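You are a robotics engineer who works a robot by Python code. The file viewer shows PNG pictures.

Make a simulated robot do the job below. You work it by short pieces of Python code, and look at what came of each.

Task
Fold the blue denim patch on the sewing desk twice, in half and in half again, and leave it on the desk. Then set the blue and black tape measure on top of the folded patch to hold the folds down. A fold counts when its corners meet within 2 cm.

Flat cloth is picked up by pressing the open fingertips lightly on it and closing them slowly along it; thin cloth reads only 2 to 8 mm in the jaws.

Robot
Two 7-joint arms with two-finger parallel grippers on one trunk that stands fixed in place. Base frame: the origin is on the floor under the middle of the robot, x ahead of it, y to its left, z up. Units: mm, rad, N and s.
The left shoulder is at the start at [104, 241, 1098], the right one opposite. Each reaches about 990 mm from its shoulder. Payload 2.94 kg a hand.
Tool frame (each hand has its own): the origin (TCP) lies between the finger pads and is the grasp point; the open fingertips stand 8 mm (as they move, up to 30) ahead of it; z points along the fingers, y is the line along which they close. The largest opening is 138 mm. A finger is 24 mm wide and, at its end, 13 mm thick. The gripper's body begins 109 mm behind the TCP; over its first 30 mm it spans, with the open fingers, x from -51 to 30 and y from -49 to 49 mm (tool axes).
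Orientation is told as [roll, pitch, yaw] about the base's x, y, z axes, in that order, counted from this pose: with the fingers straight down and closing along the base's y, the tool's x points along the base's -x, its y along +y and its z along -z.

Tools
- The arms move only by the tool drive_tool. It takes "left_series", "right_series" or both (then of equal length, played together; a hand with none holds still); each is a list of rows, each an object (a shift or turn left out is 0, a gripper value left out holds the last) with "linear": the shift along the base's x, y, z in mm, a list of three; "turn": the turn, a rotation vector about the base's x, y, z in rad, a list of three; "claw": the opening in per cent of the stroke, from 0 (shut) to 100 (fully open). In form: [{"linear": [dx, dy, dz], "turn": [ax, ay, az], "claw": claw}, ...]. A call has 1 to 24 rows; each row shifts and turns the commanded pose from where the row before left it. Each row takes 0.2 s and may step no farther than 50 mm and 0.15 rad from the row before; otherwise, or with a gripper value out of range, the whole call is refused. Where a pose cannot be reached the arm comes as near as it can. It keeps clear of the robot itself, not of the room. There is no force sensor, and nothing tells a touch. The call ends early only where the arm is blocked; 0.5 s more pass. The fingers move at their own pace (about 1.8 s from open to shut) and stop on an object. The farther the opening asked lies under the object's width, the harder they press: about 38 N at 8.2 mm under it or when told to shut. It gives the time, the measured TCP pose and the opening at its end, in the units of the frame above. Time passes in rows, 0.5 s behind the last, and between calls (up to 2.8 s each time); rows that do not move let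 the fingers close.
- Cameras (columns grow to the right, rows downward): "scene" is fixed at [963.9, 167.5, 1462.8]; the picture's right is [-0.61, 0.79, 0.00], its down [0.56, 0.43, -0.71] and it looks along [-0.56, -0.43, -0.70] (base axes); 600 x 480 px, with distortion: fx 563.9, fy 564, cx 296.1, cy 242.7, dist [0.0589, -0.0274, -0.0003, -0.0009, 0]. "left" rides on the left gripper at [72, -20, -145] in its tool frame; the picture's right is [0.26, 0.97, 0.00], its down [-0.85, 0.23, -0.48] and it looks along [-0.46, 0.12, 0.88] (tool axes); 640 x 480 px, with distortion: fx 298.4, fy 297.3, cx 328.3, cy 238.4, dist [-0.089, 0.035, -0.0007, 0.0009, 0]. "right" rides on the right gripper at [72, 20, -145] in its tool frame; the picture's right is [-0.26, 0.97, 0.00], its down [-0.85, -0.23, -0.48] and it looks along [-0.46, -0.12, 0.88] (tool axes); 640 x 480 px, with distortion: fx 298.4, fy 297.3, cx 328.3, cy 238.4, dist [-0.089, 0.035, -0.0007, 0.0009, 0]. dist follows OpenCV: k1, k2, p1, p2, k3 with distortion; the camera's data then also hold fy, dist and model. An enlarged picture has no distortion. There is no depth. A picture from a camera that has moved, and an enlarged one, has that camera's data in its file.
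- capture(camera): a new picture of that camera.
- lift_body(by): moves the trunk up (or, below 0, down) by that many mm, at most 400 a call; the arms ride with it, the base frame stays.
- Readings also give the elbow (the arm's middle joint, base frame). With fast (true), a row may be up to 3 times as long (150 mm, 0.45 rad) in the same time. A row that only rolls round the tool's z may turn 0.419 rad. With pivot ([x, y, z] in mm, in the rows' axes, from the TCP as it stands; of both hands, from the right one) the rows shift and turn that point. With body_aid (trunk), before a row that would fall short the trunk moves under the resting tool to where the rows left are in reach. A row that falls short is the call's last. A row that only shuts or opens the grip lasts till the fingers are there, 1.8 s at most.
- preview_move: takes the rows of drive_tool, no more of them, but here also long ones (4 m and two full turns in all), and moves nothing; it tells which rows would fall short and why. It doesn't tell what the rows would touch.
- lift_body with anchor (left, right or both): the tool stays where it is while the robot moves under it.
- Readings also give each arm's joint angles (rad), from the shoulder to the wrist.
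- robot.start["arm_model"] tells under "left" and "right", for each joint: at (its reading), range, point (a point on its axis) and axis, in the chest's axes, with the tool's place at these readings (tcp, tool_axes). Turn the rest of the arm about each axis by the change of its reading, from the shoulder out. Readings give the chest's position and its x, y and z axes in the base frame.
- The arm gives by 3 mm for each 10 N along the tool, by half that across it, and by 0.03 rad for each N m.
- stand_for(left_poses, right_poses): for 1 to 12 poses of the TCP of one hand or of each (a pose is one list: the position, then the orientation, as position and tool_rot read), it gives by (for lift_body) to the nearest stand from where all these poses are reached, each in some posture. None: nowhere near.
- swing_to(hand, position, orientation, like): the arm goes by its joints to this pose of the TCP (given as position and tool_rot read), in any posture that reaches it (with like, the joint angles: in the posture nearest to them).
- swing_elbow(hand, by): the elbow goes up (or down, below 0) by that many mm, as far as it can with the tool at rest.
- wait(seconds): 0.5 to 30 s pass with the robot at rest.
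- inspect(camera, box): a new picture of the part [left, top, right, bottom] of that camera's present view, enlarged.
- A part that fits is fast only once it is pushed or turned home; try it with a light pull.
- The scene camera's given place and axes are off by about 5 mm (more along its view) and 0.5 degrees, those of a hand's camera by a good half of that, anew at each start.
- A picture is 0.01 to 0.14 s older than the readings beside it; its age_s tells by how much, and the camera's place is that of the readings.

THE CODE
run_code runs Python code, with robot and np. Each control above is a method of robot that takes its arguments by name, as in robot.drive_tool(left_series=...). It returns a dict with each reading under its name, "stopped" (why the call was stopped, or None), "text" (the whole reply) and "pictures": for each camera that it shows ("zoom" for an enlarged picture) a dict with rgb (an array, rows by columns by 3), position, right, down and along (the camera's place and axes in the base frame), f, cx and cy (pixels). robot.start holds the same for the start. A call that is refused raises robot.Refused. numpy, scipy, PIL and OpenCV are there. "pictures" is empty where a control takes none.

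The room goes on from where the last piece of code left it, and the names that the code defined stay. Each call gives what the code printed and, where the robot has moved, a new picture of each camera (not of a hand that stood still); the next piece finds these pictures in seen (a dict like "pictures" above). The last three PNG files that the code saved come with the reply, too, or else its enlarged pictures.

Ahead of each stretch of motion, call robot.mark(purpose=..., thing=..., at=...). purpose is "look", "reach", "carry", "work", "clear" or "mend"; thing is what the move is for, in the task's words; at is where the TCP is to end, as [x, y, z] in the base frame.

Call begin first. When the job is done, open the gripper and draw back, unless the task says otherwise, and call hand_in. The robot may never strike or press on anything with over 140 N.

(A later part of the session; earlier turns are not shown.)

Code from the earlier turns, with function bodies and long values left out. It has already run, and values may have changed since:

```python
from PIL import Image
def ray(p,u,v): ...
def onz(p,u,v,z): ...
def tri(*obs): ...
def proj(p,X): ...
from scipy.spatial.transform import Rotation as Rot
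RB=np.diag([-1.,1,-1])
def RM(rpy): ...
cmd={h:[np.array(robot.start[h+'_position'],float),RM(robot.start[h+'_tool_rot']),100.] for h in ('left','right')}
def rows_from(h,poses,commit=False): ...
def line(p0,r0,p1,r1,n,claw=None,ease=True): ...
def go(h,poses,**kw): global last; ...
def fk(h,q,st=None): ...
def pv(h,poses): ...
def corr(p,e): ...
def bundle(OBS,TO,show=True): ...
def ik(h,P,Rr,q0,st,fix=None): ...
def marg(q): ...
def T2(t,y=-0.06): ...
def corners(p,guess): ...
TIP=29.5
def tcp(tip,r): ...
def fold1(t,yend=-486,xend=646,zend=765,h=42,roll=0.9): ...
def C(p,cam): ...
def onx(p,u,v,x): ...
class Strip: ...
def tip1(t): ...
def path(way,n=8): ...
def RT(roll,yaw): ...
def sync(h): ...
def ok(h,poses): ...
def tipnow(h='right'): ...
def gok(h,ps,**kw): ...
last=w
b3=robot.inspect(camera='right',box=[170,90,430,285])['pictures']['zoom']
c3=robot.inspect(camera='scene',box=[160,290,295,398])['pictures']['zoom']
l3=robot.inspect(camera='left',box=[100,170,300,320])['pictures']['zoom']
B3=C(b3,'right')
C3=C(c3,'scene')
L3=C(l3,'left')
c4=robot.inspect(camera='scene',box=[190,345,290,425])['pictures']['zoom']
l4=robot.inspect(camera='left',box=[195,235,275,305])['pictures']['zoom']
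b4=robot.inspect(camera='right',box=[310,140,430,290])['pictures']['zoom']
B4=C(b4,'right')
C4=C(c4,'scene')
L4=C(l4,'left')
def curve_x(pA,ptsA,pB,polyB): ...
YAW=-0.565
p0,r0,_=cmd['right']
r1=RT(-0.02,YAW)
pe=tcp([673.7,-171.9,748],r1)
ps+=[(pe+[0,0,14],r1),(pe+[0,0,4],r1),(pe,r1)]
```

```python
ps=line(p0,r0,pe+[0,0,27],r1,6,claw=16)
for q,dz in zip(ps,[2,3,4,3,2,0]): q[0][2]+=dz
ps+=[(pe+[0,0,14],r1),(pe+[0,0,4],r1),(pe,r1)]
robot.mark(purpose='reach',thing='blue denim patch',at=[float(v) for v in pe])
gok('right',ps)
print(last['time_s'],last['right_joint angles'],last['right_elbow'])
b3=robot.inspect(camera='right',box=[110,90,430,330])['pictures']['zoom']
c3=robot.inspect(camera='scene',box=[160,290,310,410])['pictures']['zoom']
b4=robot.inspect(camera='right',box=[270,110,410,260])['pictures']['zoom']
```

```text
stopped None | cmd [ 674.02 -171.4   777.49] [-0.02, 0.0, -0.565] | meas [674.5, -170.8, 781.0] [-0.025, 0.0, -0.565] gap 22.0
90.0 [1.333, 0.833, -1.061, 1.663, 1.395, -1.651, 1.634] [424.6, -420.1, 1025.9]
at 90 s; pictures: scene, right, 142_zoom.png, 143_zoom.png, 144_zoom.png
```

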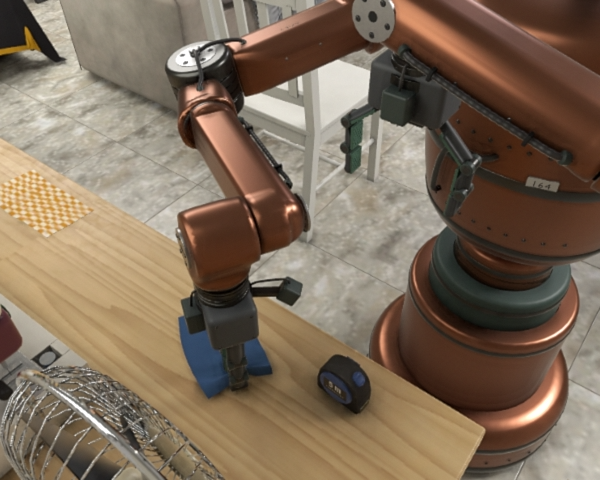

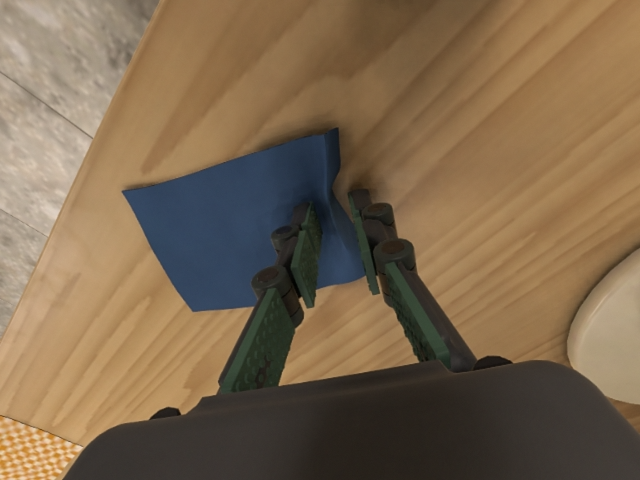

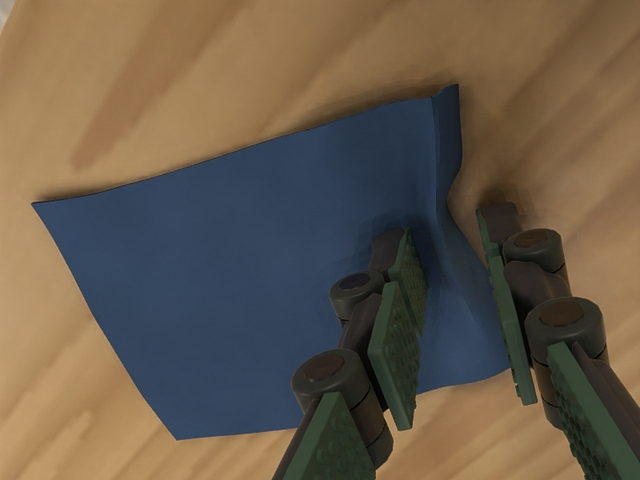

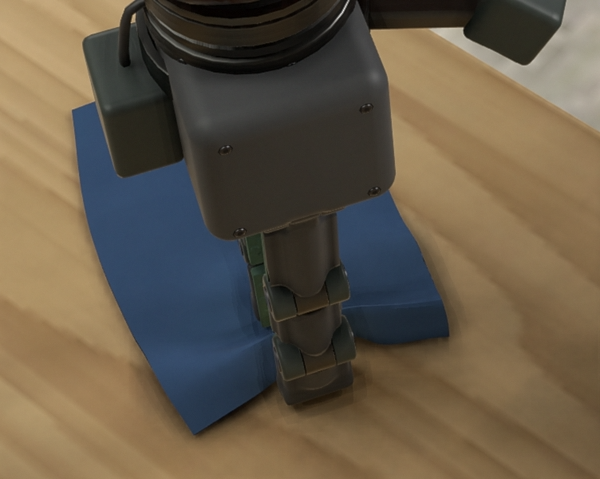

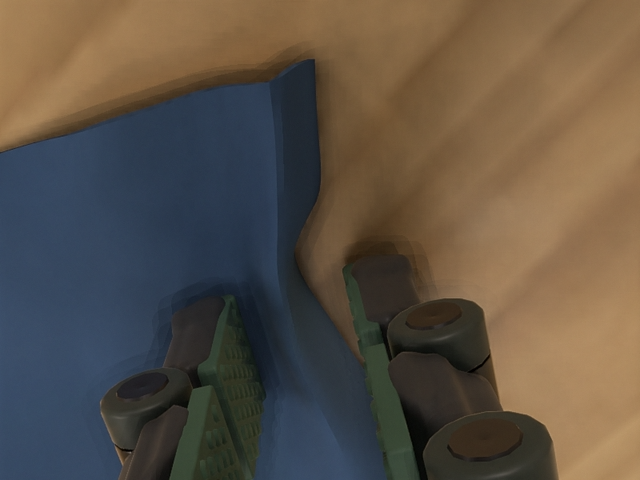

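```python
B3=C(b3,'right')
A_=onz(B3,32,203,753);D_=onz(B3,177,439,751.5);print(A_,D_,onz(B3,458,84,751),onz(C(c3,'scene'),195,435,751))
tp=tipnow();u=np.array([-np.sin(YAW),np.cos(YAW),0])
F=(A_+D_)/2+9*u;F[2]=750
d=np.r_[(tp-F)[:2],0];L0_=np.linalg.norm(d);ud=d/L0_;print('F',F,'L',L0_,ud,u)
s1=158-L0_;de=s1-8
prof=[(0.03,14,0.1),(0.10,28,0.22),(0.20,39,0.36),(0.33,46,0.5),(0.46,50,0.64),(0.59,50,0.78),(0.71,48,0.91),(0.83,44,1.03),(0.92,38,1.12),(0.98,32,1.18),(1.0,28,1.2)]
pe,r1,_=cmd['right']
ps=[(pe+[0,0,0.7],r1,11),(pe+[0,0,0.7],r1,6.5),(pe+[0,0,0.7],r1,2.2),(pe+[0,0,1],r1)]
for s,h,ro in prof:
    r=RT(ro,YAW);ps.append((tcp(F+ud*(L0_+(de-L0_)*s)+[0,0,h],r),r))
ps.append((ps[-1][0],ps[-1][1]))
robot.mark(purpose='work',thing='blue denim patch',at=[float(v) for v in ps[-1][0]])
if ok('right',ps):
    go('right',ps);print(last['time_s'])
    b2=robot.inspect(camera='right',box=[150,90,470,330])['pictures']['zoom']
    c2=robot.inspect(camera='scene',box=[140,270,290,390])['pictures']['zoom']
    Image.fromarray(np.hstack([b2['rgb'],c2['rgb'][:480] if c2['rgb'].shape[0]>=480 else np.pad(c2['rgb'],((0,480-c2['rgb'].shape[0]),(0,0),(0,0)))])).save('held.png')
    go('right',[(ps[-1][0],ps[-1][1],14)]);print(last['time_s'])
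    b3=robot.inspect(camera='right',box=[150,90,470,330])['pictures']['zoom']
    c3=robot.inspect(camera='scene',box=[140,270,290,390])['pictures']['zoom']
    Image.fromarray(b3['rgb']).save('b3.png');Image.fromarray(c3['rgb']).save('c3.png')
```

```text
[ 561.22 -252.64  753.  ] [ 648.36 -313.01  751.5 ] [ 639.34 -131.76  751.  ] [ 722.02 -178.71  751.  ]
F [ 609.61 -275.22  750.  ] L 122.20607202459357 [0.53 0.85 0.  ] [0.54 0.84 0.  ]
stopped None | cmd [ 609.56 -274.84  788.69] [1.2, 0.0, -0.565] | meas [609.0, -274.6, 789.3] [1.203, 0.0, -0.565] gap 4.2
103.3
stopped None | cmd [ 609.56 -274.84  788.69] [1.2, 0.0, -0.565] | meas [608.7, -274.3, 788.8] [1.203, 0.0, -0.565] gap 18.8
103.9
at 104 s; pictures: scene, right, held.png, b3.png, c3.png
```

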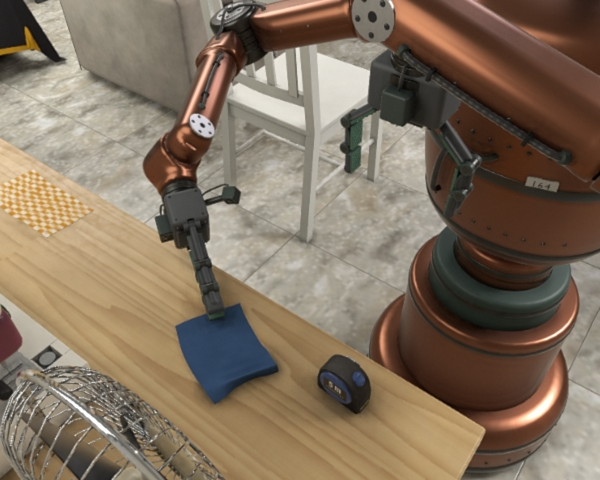

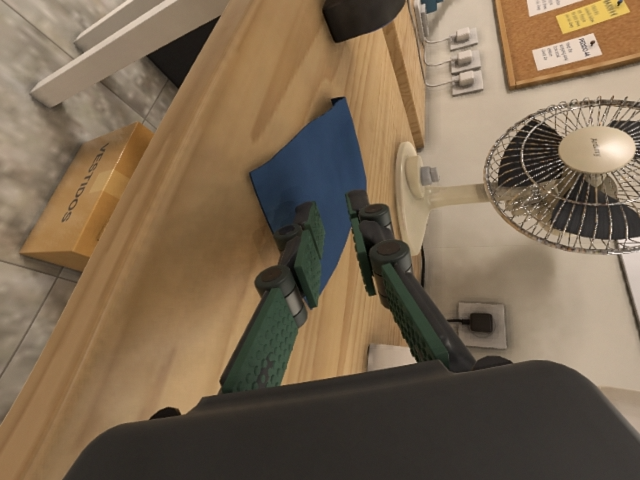

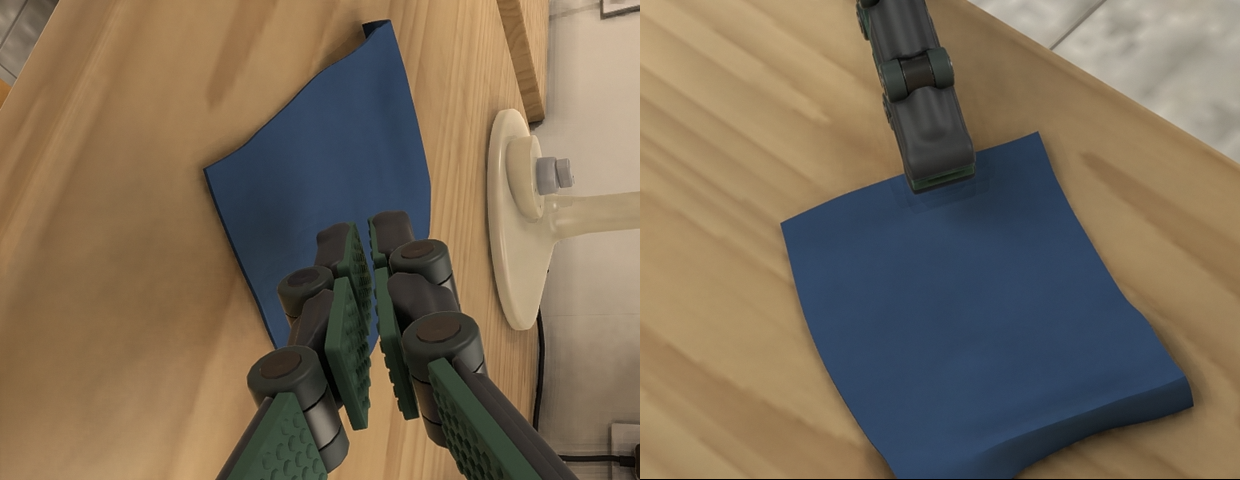

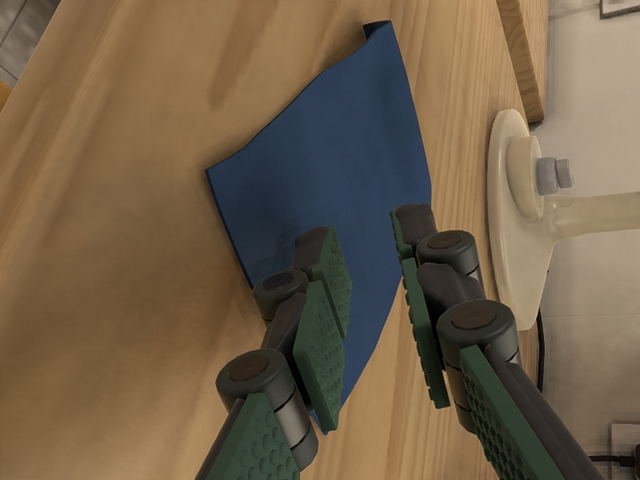

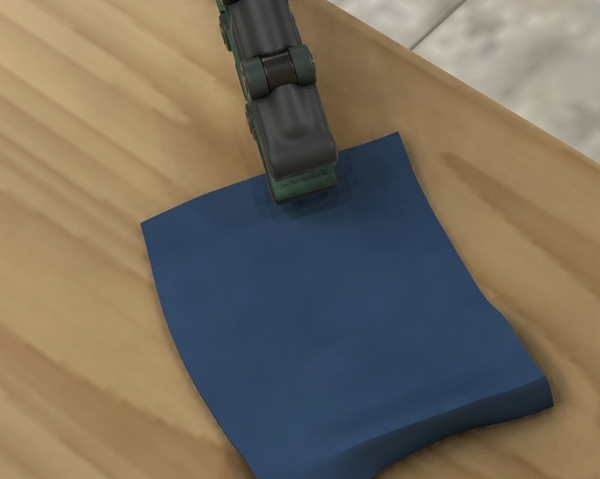

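```python
c4=robot.inspect(camera='scene',box=[165,295,305,407])['pictures']['zoom']
l4=robot.inspect(camera='left',box=[150,190,290,310])['pictures']['zoom']
b4=robot.inspect(camera='right',box=[235,85,395,245])['pictures']['zoom']
```

```text
at 104 s; pictures: 154_zoom.png, 155_zoom.png, 156_zoom.png
```

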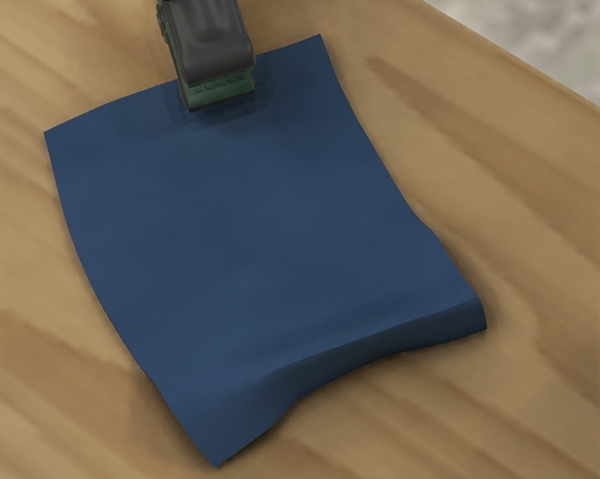

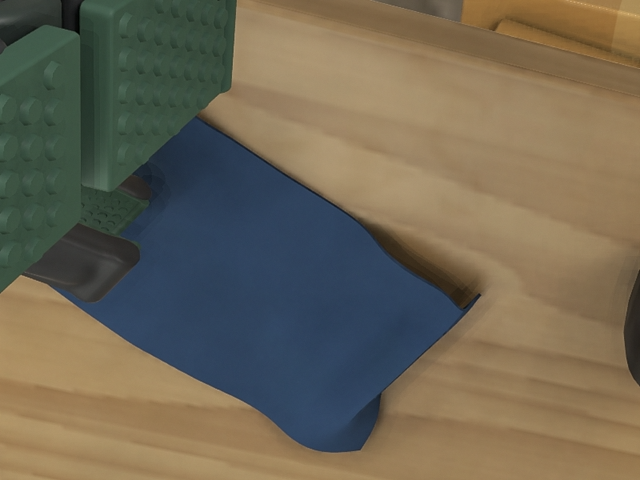

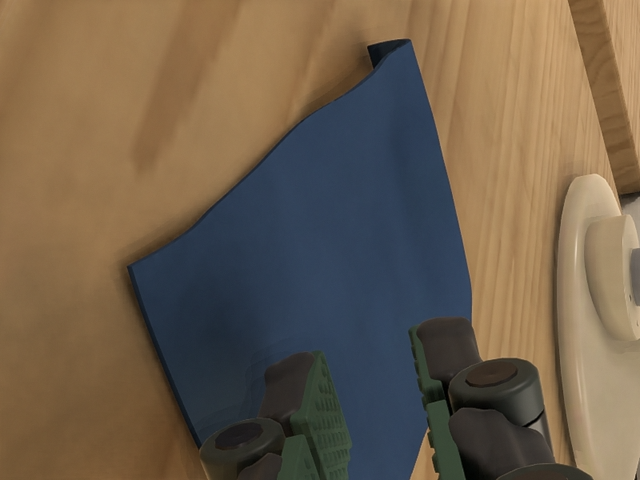

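```python
B4=C(b4,'right');C4=C(c4,'scene');L4=C(l4,'left')
print('A',tri((B4,131,267),(C4,320,34)),'D',onz(C4,43,133,751.5),'B',tri((B4,368,46),(C4,486,329),(L4,481,294)),'Bridge',tri((B4,410,40),(C4,478,297),(L4,465,310)),'C',tri((C4,217,467),(L4,361,449)))
curve_x(L4,[(440,337),(415,362),(385,390),(362,410)],C4,[(478,297),(400,323),(330,350),(270,373),(230,400)])
print('low edge',[onz(C4,*q,751) for q in [(486,329),(440,345),(400,353),(345,375),(300,400),(270,428),(217,467)]])
```

```text
A (array([ 569.35, -255.68,  754.54]), [0.1, 0.1]) D [ 662.67 -307.08  751.5 ] B (array([ 629.34, -128.12,  751.99]), [1.7, 0.4, 1.8]) Bridge (array([ 628.25, -131.88,  766.43]), [1.8, 0.3, 1.9]) C (array([ 721.94, -165.74,  750.54]), [0.0, 0.0])
(440, 337) (array([ 640.91, -138.98,  766.86]), [0.0, 0.0])
(415, 362) (array([ 654.93, -146.73,  767.74]), [0.0, 0.0])
(385, 390) (array([ 672.52, -156.62,  767.19]), [0.0, 0.0])
(362, 410) (array([ 686.04, -164.59,  766.29]), [0.0, 0.0])
low edge [array([ 629.31, -128.3 ,  751.  ]), array([ 643.51, -136.77,  751.  ]), array([ 654.01, -145.52,  751.  ]), array([ 671.51, -154.73,  751.  ]), array([ 687.6 , -160.43,  751.  ]), array([ 701.27, -161.38,  751.  ]), array([ 722.1 , -165.56,  751.  ])]
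at 104 s; pictures: none, as the robot has not moved
```

```python
YAW=-0.51;u=np.array([-np.sin(YAW),np.cos(YAW),0])
t0_=tipnow();pin=np.array([674.5,-157.8,748])-8*u
n=10;ps=[]
for i in range(1,n+1):
    t=i/n;s=0.6*t+0.4*(3*t*t-2*t**3)
    r=RT(1.2+(-0.02-1.2)*s,-0.565+(YAW+0.565)*s)
    tip=t0_+(pin+[0,0,31]-t0_)*s+[0,0,14*np.sin(np.pi*t)]
    ps.append((tcp(tip,r),r,19 if i>3 else None))
r1=r;pe=tcp(pin,r1)
ps+=[(pe+[0,0,16],r1),(pe+[0,0,5],r1),(pe+[0,0,0.5],r1)]
robot.mark(purpose='mend',thing='blue denim patch',at=[float(v) for v in pe])
gok('right',ps)
print(last['time_s'],last['right_joint angles'],last['right_elbow'])
b3=robot.inspect(camera='right',box=[110,90,430,330])['pictures']['zoom']
c3=robot.inspect(camera='scene',box=[160,290,310,410])['pictures']['zoom']
b4=robot.inspect(camera='right',box=[270,110,410,260])['pictures']['zoom']
```

```text
stopped None | cmd [ 670.88 -164.27  777.99] [-0.02, 0.0, -0.51] | meas [670.6, -163.1, 781.2] [-0.023, -0.001, -0.515] gap 25.4
106.7 [1.353, 0.836, -1.093, 1.679, 1.41, -1.632, 1.606] [428.6, -423.3, 1027.6]
at 107 s; pictures: scene, right, 159_zoom.png, 160_zoom.png, 161_zoom.png
```

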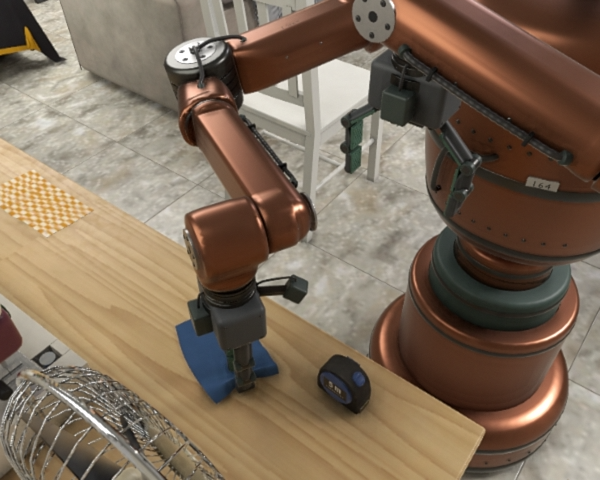

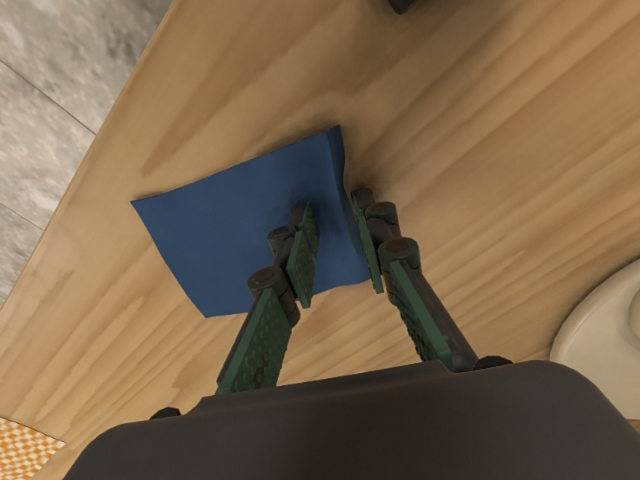

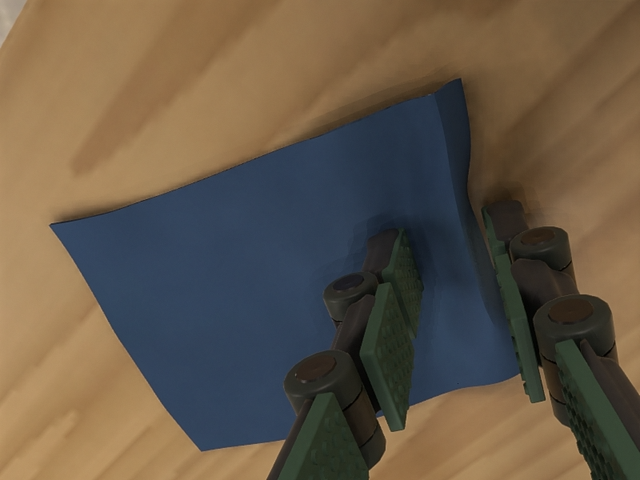

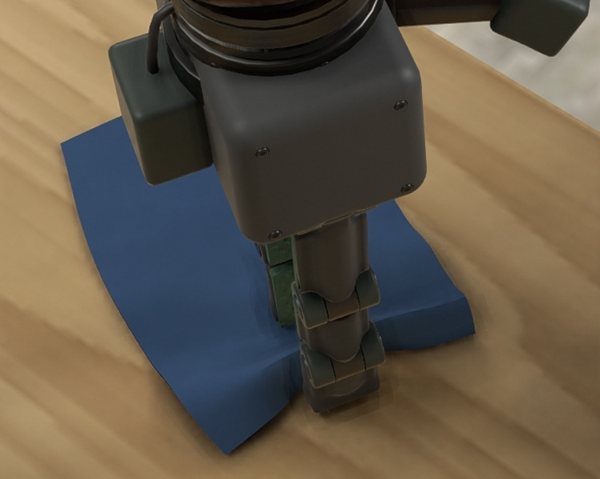

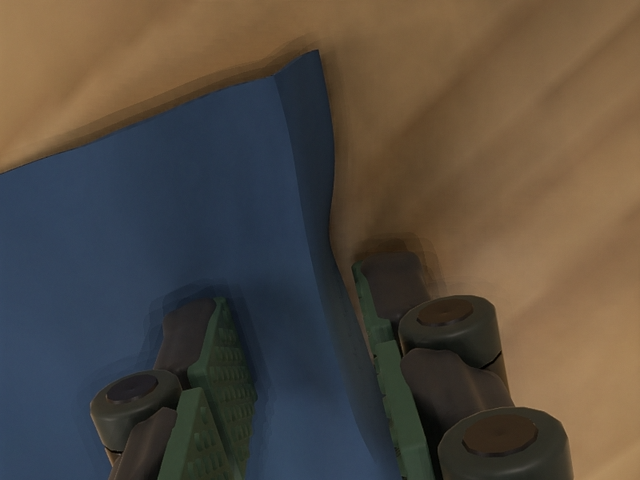

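```python
B3=C(b3,'right')
A_=onz(B3,50,225,753.5);D_=onz(B3,202,451,751.5);print(A_,D_)
tp=tipnow()-11*u
F=(A_+D_)/2;F[2]=750
d=np.r_[(tp-F)[:2],0];L0_=np.linalg.norm(d);ud=d/L0_;print('F',F,'L',L0_,ud,u)
s1=158-L0_;de=s1-8
pe,r1,_=cmd['right']
ps=[(pe-u*2.2*(i+1),r1,c_) for i,c_ in enumerate([15,11,7,3.5,0])]
ps+=[(ps[-1][0],r1),(ps[-1][0],r1),(ps[-1][0]+[0,0,3],r1)]
for s,h,ro in prof:
    r=RT(ro,YAW);ps.append((tcp(F+ud*(L0_+(de-L0_)*s)+[0,0,h],r),r))
robot.mark(purpose='work',thing='blue denim patch',at=[float(v) for v in ps[-1][0]])
def pair(name,p,q):
    h=max(p['rgb'].shape[0],q['rgb'].shape[0])
    Image.fromarray(np.hstack([np.pad(x['rgb'],((0,h-x['rgb'].shape[0]),(0,0),(0,0))) for x in (p,q)])).save(name)
if ok('right',ps):
    go('right',ps);print(last['time_s'])
    b2=robot.inspect(camera='right',box=[150,90,470,330])['pictures']['zoom']
    c2=robot.inspect(camera='scene',box=[140,270,290,390])['pictures']['zoom']
    pair('held.png',b2,c2)
    go('right',[(ps[-1][0],ps[-1][1],14)]);print(last['time_s'])
    b3=robot.inspect(camera='right',box=[150,90,470,330])['pictures']['zoom']
    c3=robot.inspect(camera='scene',box=[140,270,290,390])['pictures']['zoom']
    Image.fromarray(b3['rgb']).save('b3.png');Image.fromarray(c3['rgb']).save('c3.png')
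```

```text
[ 568.8  -251.96  753.5 ] [ 662.21 -303.31  751.5 ]
F [ 615.5  -277.64  750.  ] L 115.44369756471937 [0.43 0.9  0.  ] [0.49 0.87 0.  ]
stopped None | cmd [ 616.87 -270.4   788.69] [1.2, 0.0, -0.51] | meas [616.8, -271.2, 790.0] [1.201, 0.002, -0.507] gap 5.9
111.1
stopped None | cmd [ 616.87 -270.4   788.69] [1.2, 0.0, -0.51] | meas [616.8, -270.7, 789.9] [1.203, 0.003, -0.507] gap 19.8
112.2
at 112 s; pictures: scene, right, held.png, b3.png, c3.png
```

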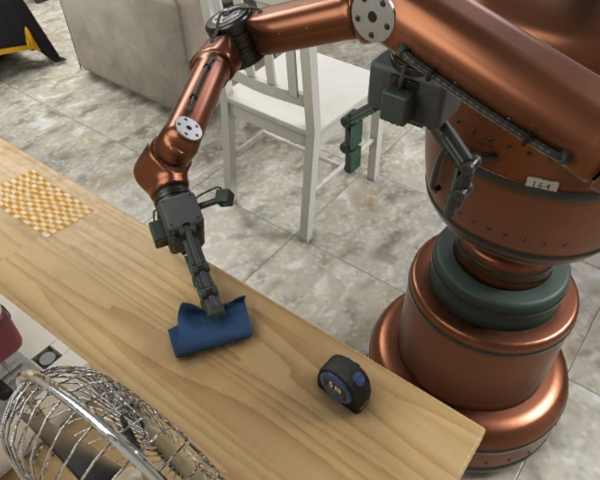

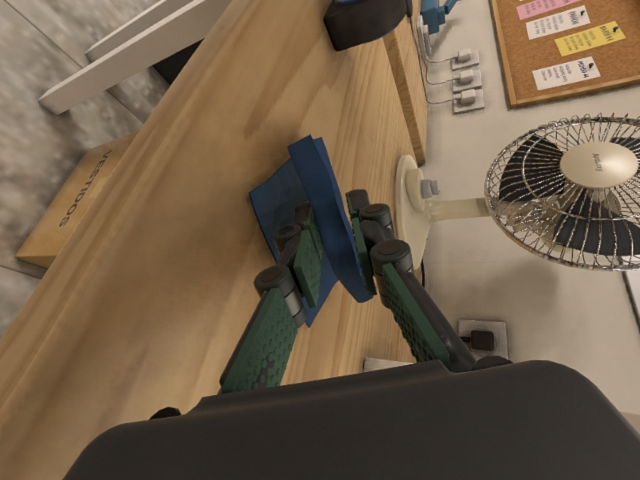

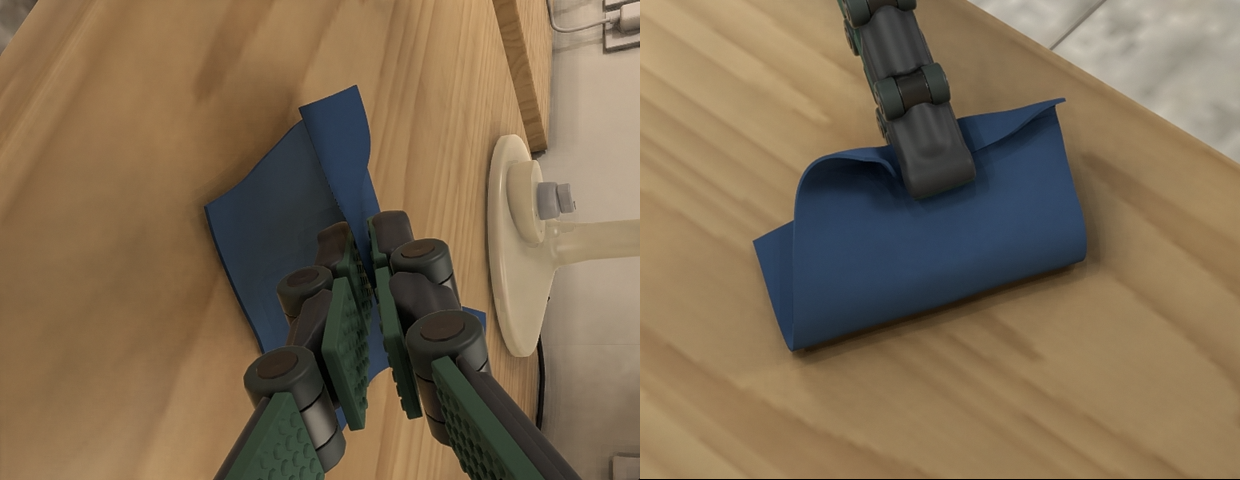

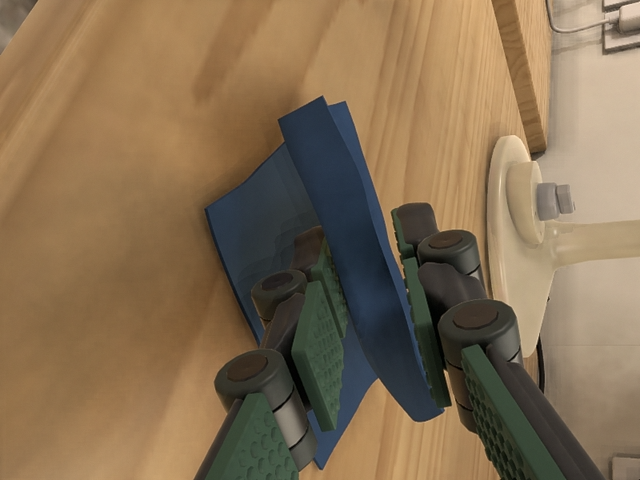

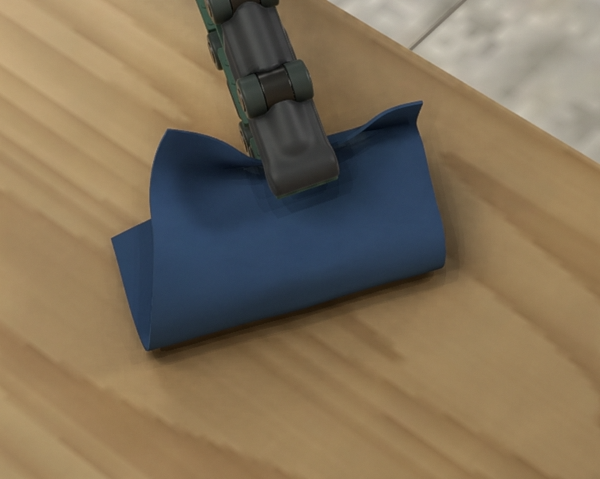

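```python
c4=robot.inspect(camera='scene',box=[155,280,265,368])['pictures']['zoom']
l4=robot.inspect(camera='left',box=[110,170,230,290])['pictures']['zoom']
B3=C(b3,'right');C3=C(c3,'scene')
print('A',onz(B3,206,208,753.5),'D',tri((B3,320,470),(C3,110,238)))
print('B',tri((B3,323,96),(C3,422,101)),'Bcrease',tri((B3,278,120),(C3,416,124)),'C',tri((B3,443,412),(C3,166,129)))
print('fold',onz(C3,148,350,754),onz(C3,444,265,754),tri((B3,345,102),(C3,444,250)),'tip',tipnow())
```

```text
A [ 579.68 -260.63  753.5 ] D (array([ 674.51, -310.03,  752.17]), [0.9, 0.9])
B (array([ 571.54, -236.87,  789.71]), [0.7, 0.7]) Bcrease (array([ 573.45, -239.7 ,  775.43]), [0.6, 0.6]) C (array([ 648.96, -294.32,  805.29]), [0.9, 0.9])
fold [ 702.36 -261.24  754.  ] [ 607.27 -198.85  754.  ] (array([ 608.94, -194.76,  769.26]), [1.1, 1.1]) tip [ 630.14 -246.62  779.29]
at 112 s; pictures: 171_zoom.png, 172_zoom.png
```

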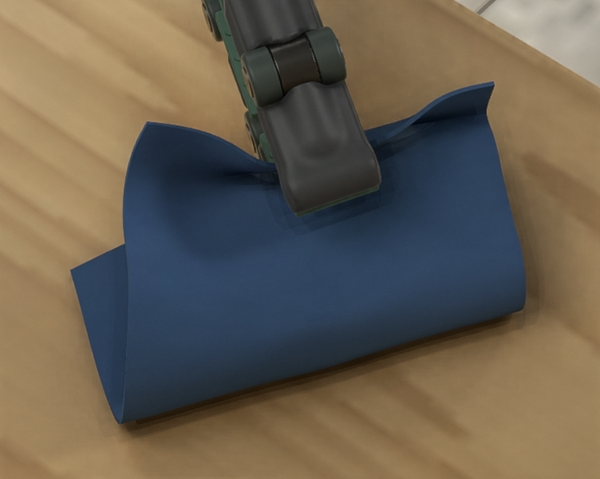

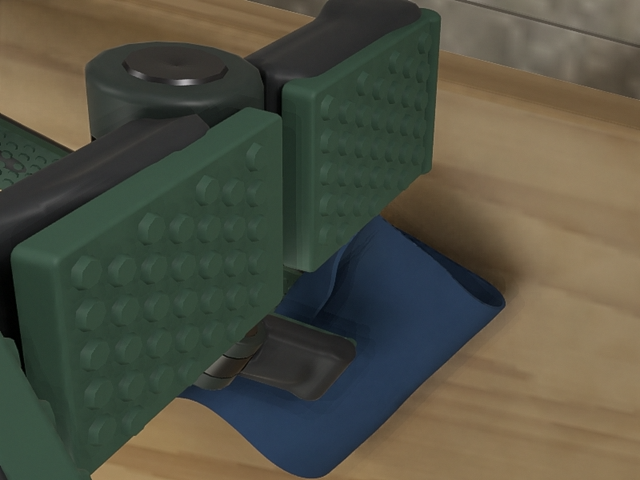

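```python
sync('left');cmd['left'][2]=100
A0=np.array([579.7,-260.6,750]);YA=-0.48
e_=np.array([np.cos(YA),np.sin(YA),0]);u_=np.array([-np.sin(YA),np.cos(YA),0])
def W(e,u,z=0): return A0+e*e_+u*u_+[0,0,z]
def Lc(P): P=np.array(P)-A0; return np.array([P@e_,P@u_,P[2]])
rl=RT(0,YA);p0,r0,_=cmd['left'];p1=W(-2,49.5,76)
ctrl=np.array([585,-205,940.]);ps=[];n=12
for i in range(1,n+1):
    t=i/n;t=0.4*t+0.6*(3*t*t-2*t**3)
    ps.append(((1-t)**2*p0+2*t*(1-t)*ctrl+t*t*p1,Rot.from_rotvec((rl*r0.inv()).as_rotvec()*t)*r0,61.5))
print(ok('left',ps+[(W(-2,49.5,15),rl)]))
robot.mark(purpose='reach',thing='blue denim patch',at=[float(v) for v in p1])
if ok('left',ps+[(W(-2,49.5,15),rl)]):
    go('left',ps);print(last['text'])
    l4=robot.inspect(camera='left',box=[190,120,490,345])['pictures']['zoom']
    c4=robot.inspect(camera='scene',box=[150,260,300,380])['pictures']['zoom']
    b4=robot.inspect(camera='right',box=[200,60,440,300])['pictures']['zoom']
```

```text
True
stopped None | cmd [ 600.78 -215.77  826.  ] [0.0, 0.0, -0.48] | meas [598.4, -215.0, 826.1] [-0.004, -0.001, -0.482] gap 84.9
time_s: 116.0
left_position: [598.4, -215.0, 826.1]
left_tool_rot: [-0.004, -0.001, -0.482]
left_finger_gap: 84.9
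left_joint angles: [1.801, 0.059, -1.302, 0.738, -1.553, 1.534, -2.588]
left_elbow: [452.6, 98.5, 1095.6]
right_position: [617.0, -271.4, 790.1]
right_tool_rot: [1.203, 0.003, -0.507]
right_finger_gap: 19.2
right_joint angles: [0.325, 1.239, -0.3, 1.922, 2.157, -0.634, 0.52]
right_elbow: [163.1, -591.0, 950.6]
left joints allow a turn about the tool's z of: [0.349, -5.585]
trunk travel left (down, up): [-252.0, 482.0]
chest position: [59.2, -0.5, 1082.1]
chest axes: [[0.9865, 0.0001, -0.1635], [0.0, 1.0, 0.0008], [0.1635, -0.0007, 0.9865]]
at 116 s; pictures: scene, left, 176_zoom.png, 177_zoom.png, 178_zoom.png
```

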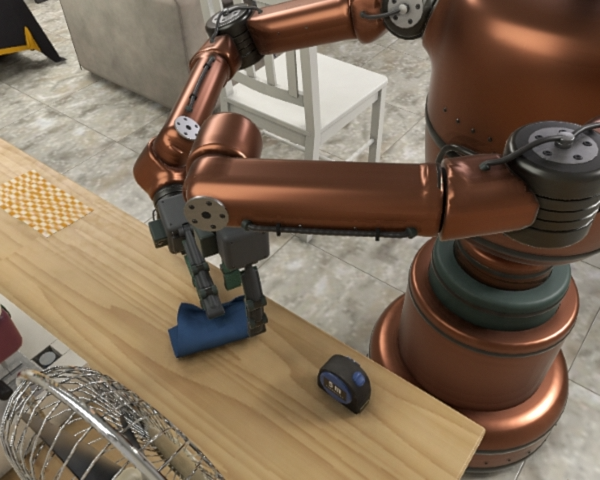

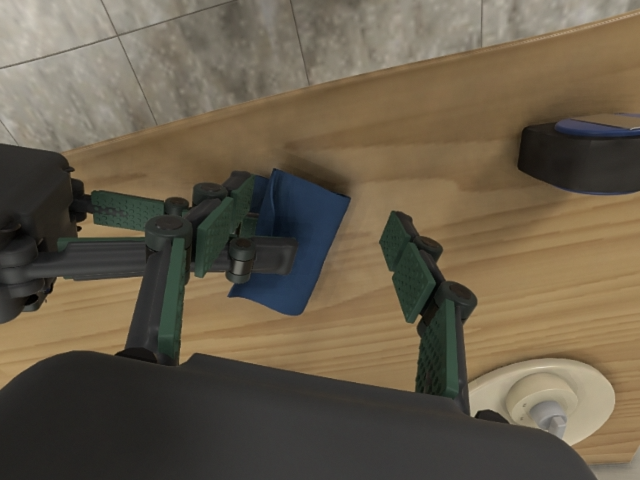

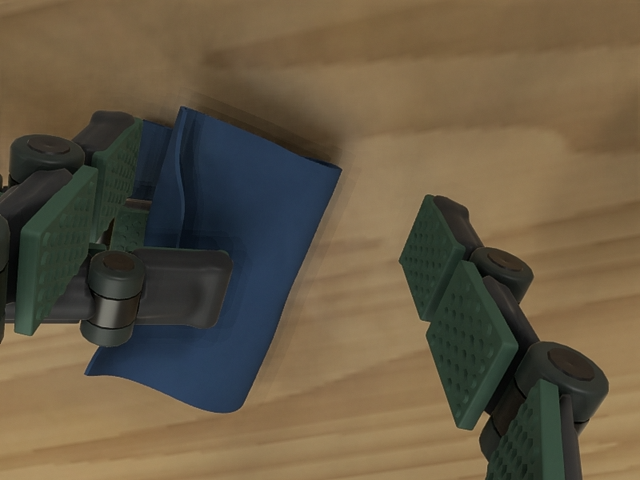

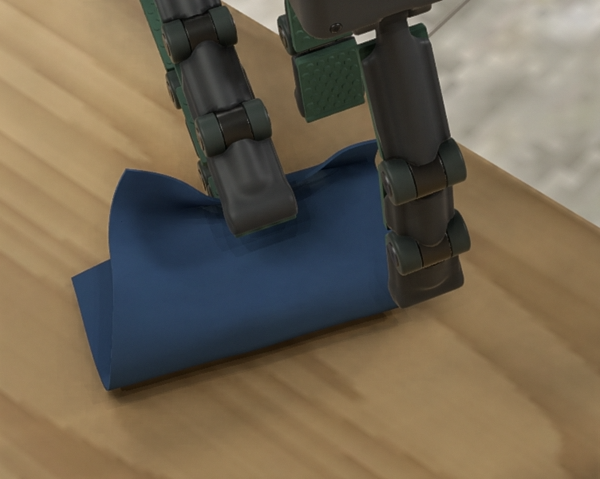

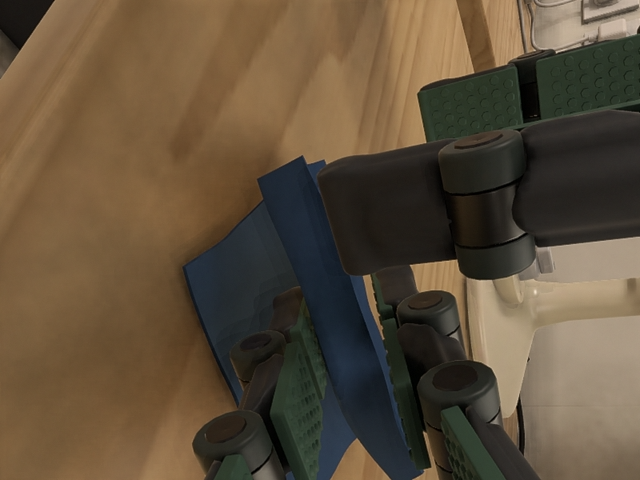

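```python
L4=C(l4,'left');C4=C(c4,'scene');B4=C(b4,'right')
PL=np.array(last['left_position']);RL=RM(last['left_tool_rot']).as_matrix()@RB
for nme,ob in [('tip -u,-e',[(L4,141,118),(C4,365,108)]),('tip +u,-e',[(L4,430,195),(B4,418,92)]),('B',[(L4,182,106),(B4,302,156)]),('C',[(L4,85,374),(C4,126,169)]),('foldnear',[(L4,341,169),(B4,324,160)])]:
    X,er=tri(*ob);print(nme,Lc(X),er,RL.T@(X-PL))
print('A',Lc(onz(B4,184,267,753.5)),'D',Lc(onz(C4,71,278,752)))
print('hem top',[Lc(onz(L4,*q,788)) for q in [(182,106),(178,150),(183,200),(180,245)]])
print('hem crease',[Lc(onz(L4,*q,776)) for q in [(180,108),(168,150),(152,205),(146,245)]])
print('fold',[Lc(onz(L4,*q,762)) for q in [(341,169),(290,300),(240,408)]])
print('left TCP',Lc(PL),'right tip',Lc(tipnow()))
```

```text
tip -u,-e [-15.85   2.59  44.91] [0.6, 0.6] [ 11.32 -46.39  31.36]
tip +u,-e [-17.37  90.06  52.42] [0.1, 0.1] [13.   41.05 23.5 ]
B [-20.01  12.72  41.81] [1.0, 1.0] [ 15.5  -36.26  34.42]
C [77.71 -1.47 52.6 ] [0.5, 0.5] [-82.26 -50.3   23.78]
foldnear [-7.03 67.46 21.47] [0.6, 0.6] [ 2.65 18.59 54.55]
A [ 0.17 -0.19  3.5 ] D [107.38  -0.65   2.  ]
hem top [array([-19.87,  12.35,  38.  ]), array([-5.88, 13.63, 38.  ]), array([10.45, 18.19, 38.  ]), array([27.06, 20.19, 38.  ])]
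hem crease [array([-15.36,  10.54,  26.  ]), array([-0.38,  9.2 , 26.  ]), array([20.87,  7.2 , 26.  ]), array([37.07,  7.58, 26.  ])]
fold [array([-4.38, 69.11, 12.  ]), array([54.83, 65.97, 12.  ]), array([116.57,  59.3 ,  12.  ])]
left TCP [-4.47 49.08 76.1 ] right tip [38.78 35.16 29.49]
at 116 s; pictures: none, as the robot has not moved
```

```python
rl=RT(0.012,YA)
ps=[(W(0,48.5,z),rl) for z in (60,42,30,24,22)]
robot.mark(purpose='reach',thing='blue denim patch',at=[float(v) for v in ps[-1][0]])
gok('left',ps)
print(Lc(last['left_position']))
l4=robot.inspect(camera='left',box=[190,120,490,345])['pictures']['zoom']
c4=robot.inspect(camera='scene',box=[150,260,300,380])['pictures']['zoom']
b4=robot.inspect(camera='right',box=[200,60,440,300])['pictures']['zoom']
```

```text
stopped None | cmd [ 602.1  -217.58  772.  ] [0.012, 0.0, -0.48] | meas [599.7, -219.0, 776.0] [-0.004, -0.002, -0.484] gap 85.7
[-1.47 46.13 26.  ]
at 117 s; pictures: scene, left, 182_zoom.png, 183_zoom.png, 184_zoom.png
```

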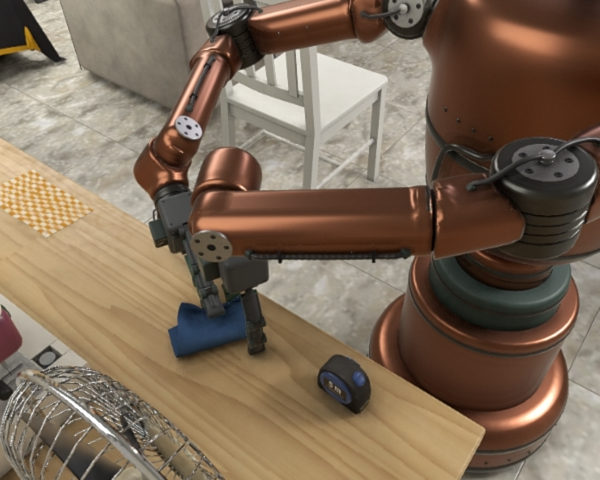

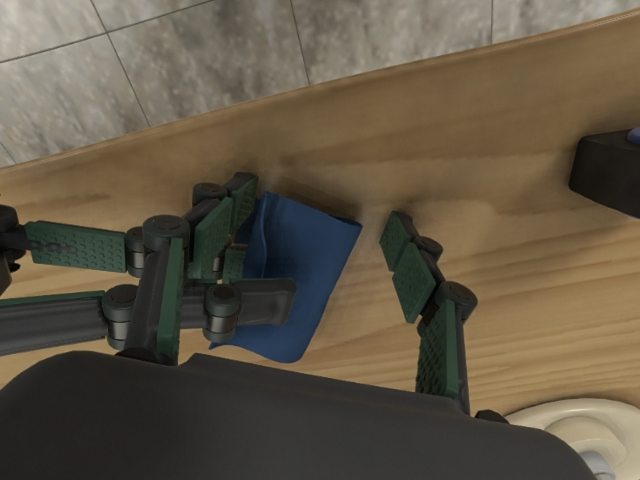

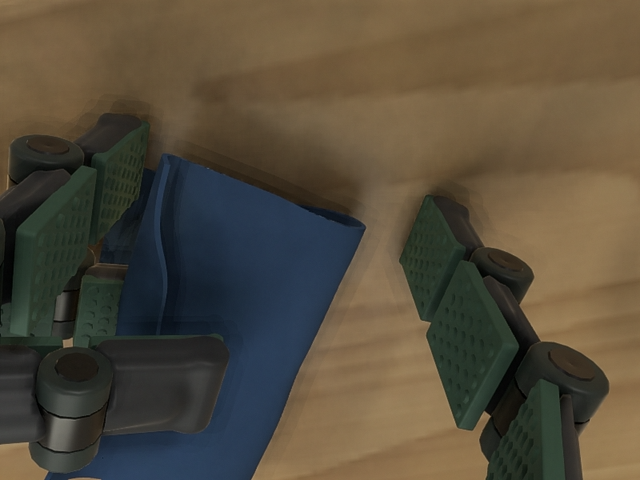

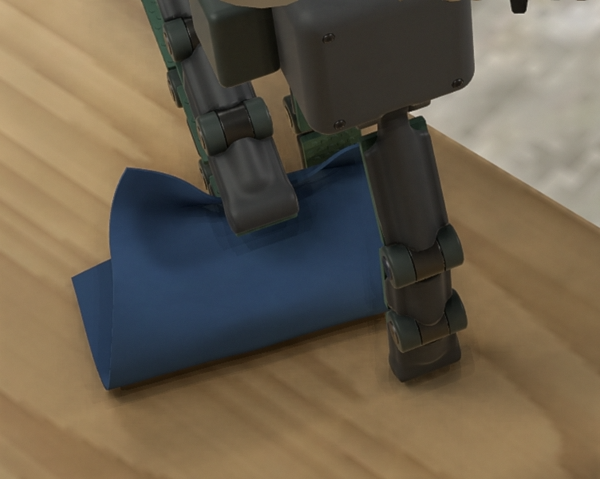

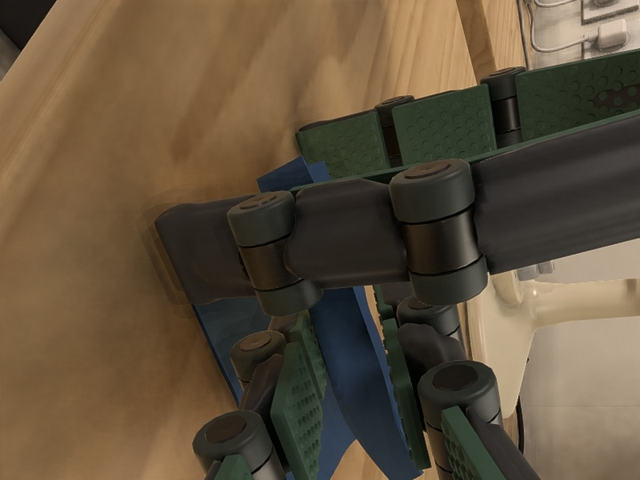

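```python
pe,r1,_=cmd['right'];t0_=pe+TIP*(r1.as_matrix()@RB)[:,2]
t1=t0_+6.5*e_+13*u_
ps=[(pe,r1,0),(pe,r1)]
for s in (0.2,0.5,0.8,1.0):
    r=RT(1.2,-0.51+0.17*s);ps.append((tcp(t0_+(t1-t0_)*s+[0,0,3*np.sin(np.pi*s)],r),r))
ps+=[(ps[-1][0],r),(ps[-1][0],r,14)]
robot.mark(purpose='work',thing='blue denim patch',at=[float(v) for v in ps[-1][0]])
gok('right',ps);print(last['time_s'],last['left_position'],Lc(tipnow()))
l4=robot.inspect(camera='left',box=[170,150,470,375])['pictures']['zoom']
c4=robot.inspect(camera='scene',box=[150,260,300,380])['pictures']['zoom']
b4=robot.inspect(camera='right',box=[200,80,460,340])['pictures']['zoom']
```

```text
stopped None | cmd [ 632.89 -263.8   788.69] [1.2, 0.0, -0.34] | meas [632.2, -265.1, 787.6] [1.201, 0.002, -0.338] gap 19.2
120.5 [599.8, -218.8, 775.9] [44.73 47.48 26.94]
at 121 s; pictures: scene, right, 188_zoom.png, 189_zoom.png, 190_zoom.png
```

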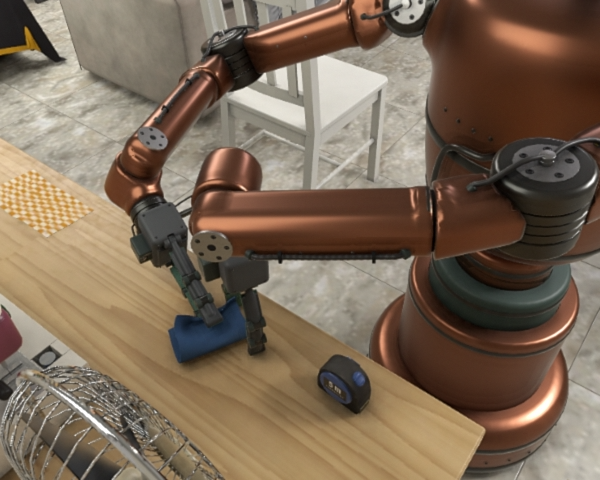

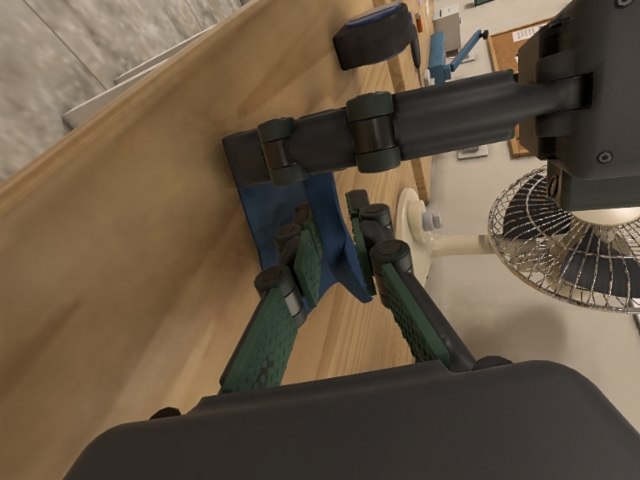

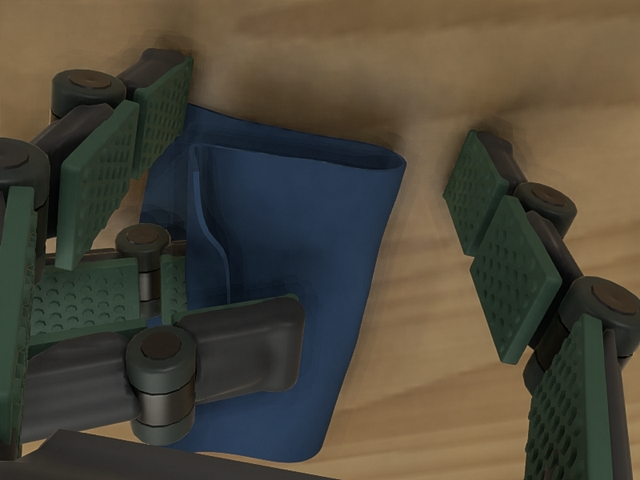

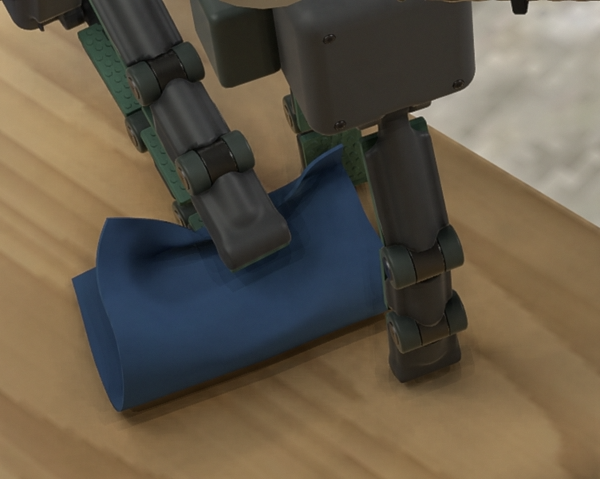

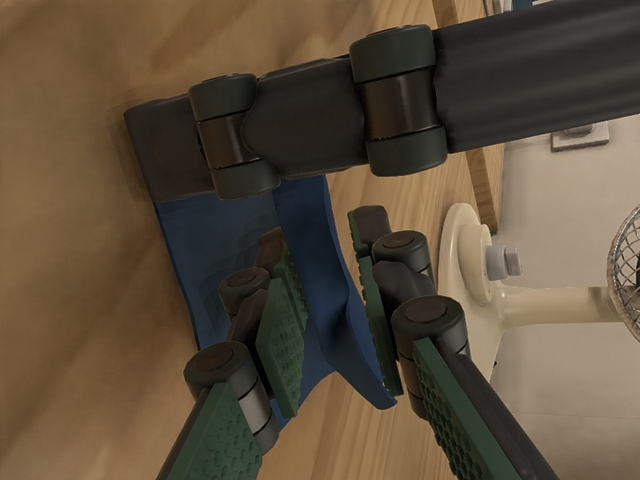

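```python
L4=C(l4,'left');C4=C(c4,'scene');B4=C(b4,'right')
for nme,ob in [('B',[(L4,197,145),(C4,342,144)]),('C',[(B4,397,402),(C4,106,217)])]:
    X,er=tri(*ob);print(nme,Lc(X),er)
print('D',Lc(onz(C4,71,279,752)),'near edge',[Lc(onz(L4,*q,752)) for q in [(190,105),(270,126),(340,141)]])
print('hem crease',[Lc(onz(L4,*q,774)) for q in [(190,147),(187,220),(187,300)]])
print('top near edge',[Lc(onz(L4,*q,772)) for q in [(205,146),(300,158),(370,170)]])
print('fold',[Lc(onz(L4,*q,761)) for q in [(406,163),(365,310),(320,455)]])
```

```text
B [-4.21 10.92 36.73] [1.3, 1.3]
C [90.08 19.5  53.74] [1.1, 1.1]
D [107.51  -0.19   2.  ] near edge [array([0.14, 3.32, 2.  ]), array([ 0.51, 27.5 ,  2.  ]), array([-0.24, 49.05,  2.  ])]
hem crease [array([ 2.31,  8.46, 24.  ]), array([25.22, 11.  , 24.  ]), array([53.88, 15.18, 24.  ])]
top near edge [array([ 1.99, 12.04, 22.  ]), array([-1.23, 37.56, 22.  ]), array([-2.7 , 56.96, 22.  ])]
fold [array([-2.42, 68.51, 11.  ]), array([53.62, 72.34, 11.  ]), array([128.31,  75.68,  11.  ])]
at 121 s; pictures: none, as the robot has not moved
```

```python
pe,r1,_=cmd['right'];t0_=pe+TIP*(r1.as_matrix()@RB)[:,2]
ub=np.array([-np.sin(-0.34),np.cos(-0.34),0])
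ps=[]
for d,z,ro in [(7,0,1.2),(18,0,1.2),(31,0,1.2),(44,1,1.2),(56,6,1.15),(65,16,1.05),(70,28,0.95)]:
    r=RT(ro,-0.34);ps.append((tcp(t0_-d*ub+[0,0,z],r),r))
robot.mark(purpose='clear',thing='blue denim patch',at=[float(v) for v in ps[-1][0]])
gok('right',ps);print(last['time_s'],last['left_position'],Lc(tipnow()))
robot.wait(seconds=1)
l4=robot.inspect(camera='left',box=[170,150,470,375])['pictures']['zoom']
c4=robot.inspect(camera='scene',box=[150,280,275,380])['pictures']['zoom']
b4=robot.inspect(camera='right',box=[220,90,460,330])['pictures']['zoom']
```

```text
stopped None | cmd [ 610.72 -326.49  823.16] [0.95, 0.0, -0.34] | meas [609.4, -323.9, 824.9] [0.954, 0.003, -0.341] gap 19.2
123.2 [599.9, -218.7, 776.0] [ 52.19 -18.61  57.84]
at 124 s; pictures: scene, right, 195_zoom.png, 196_zoom.png, 197_zoom.png
```

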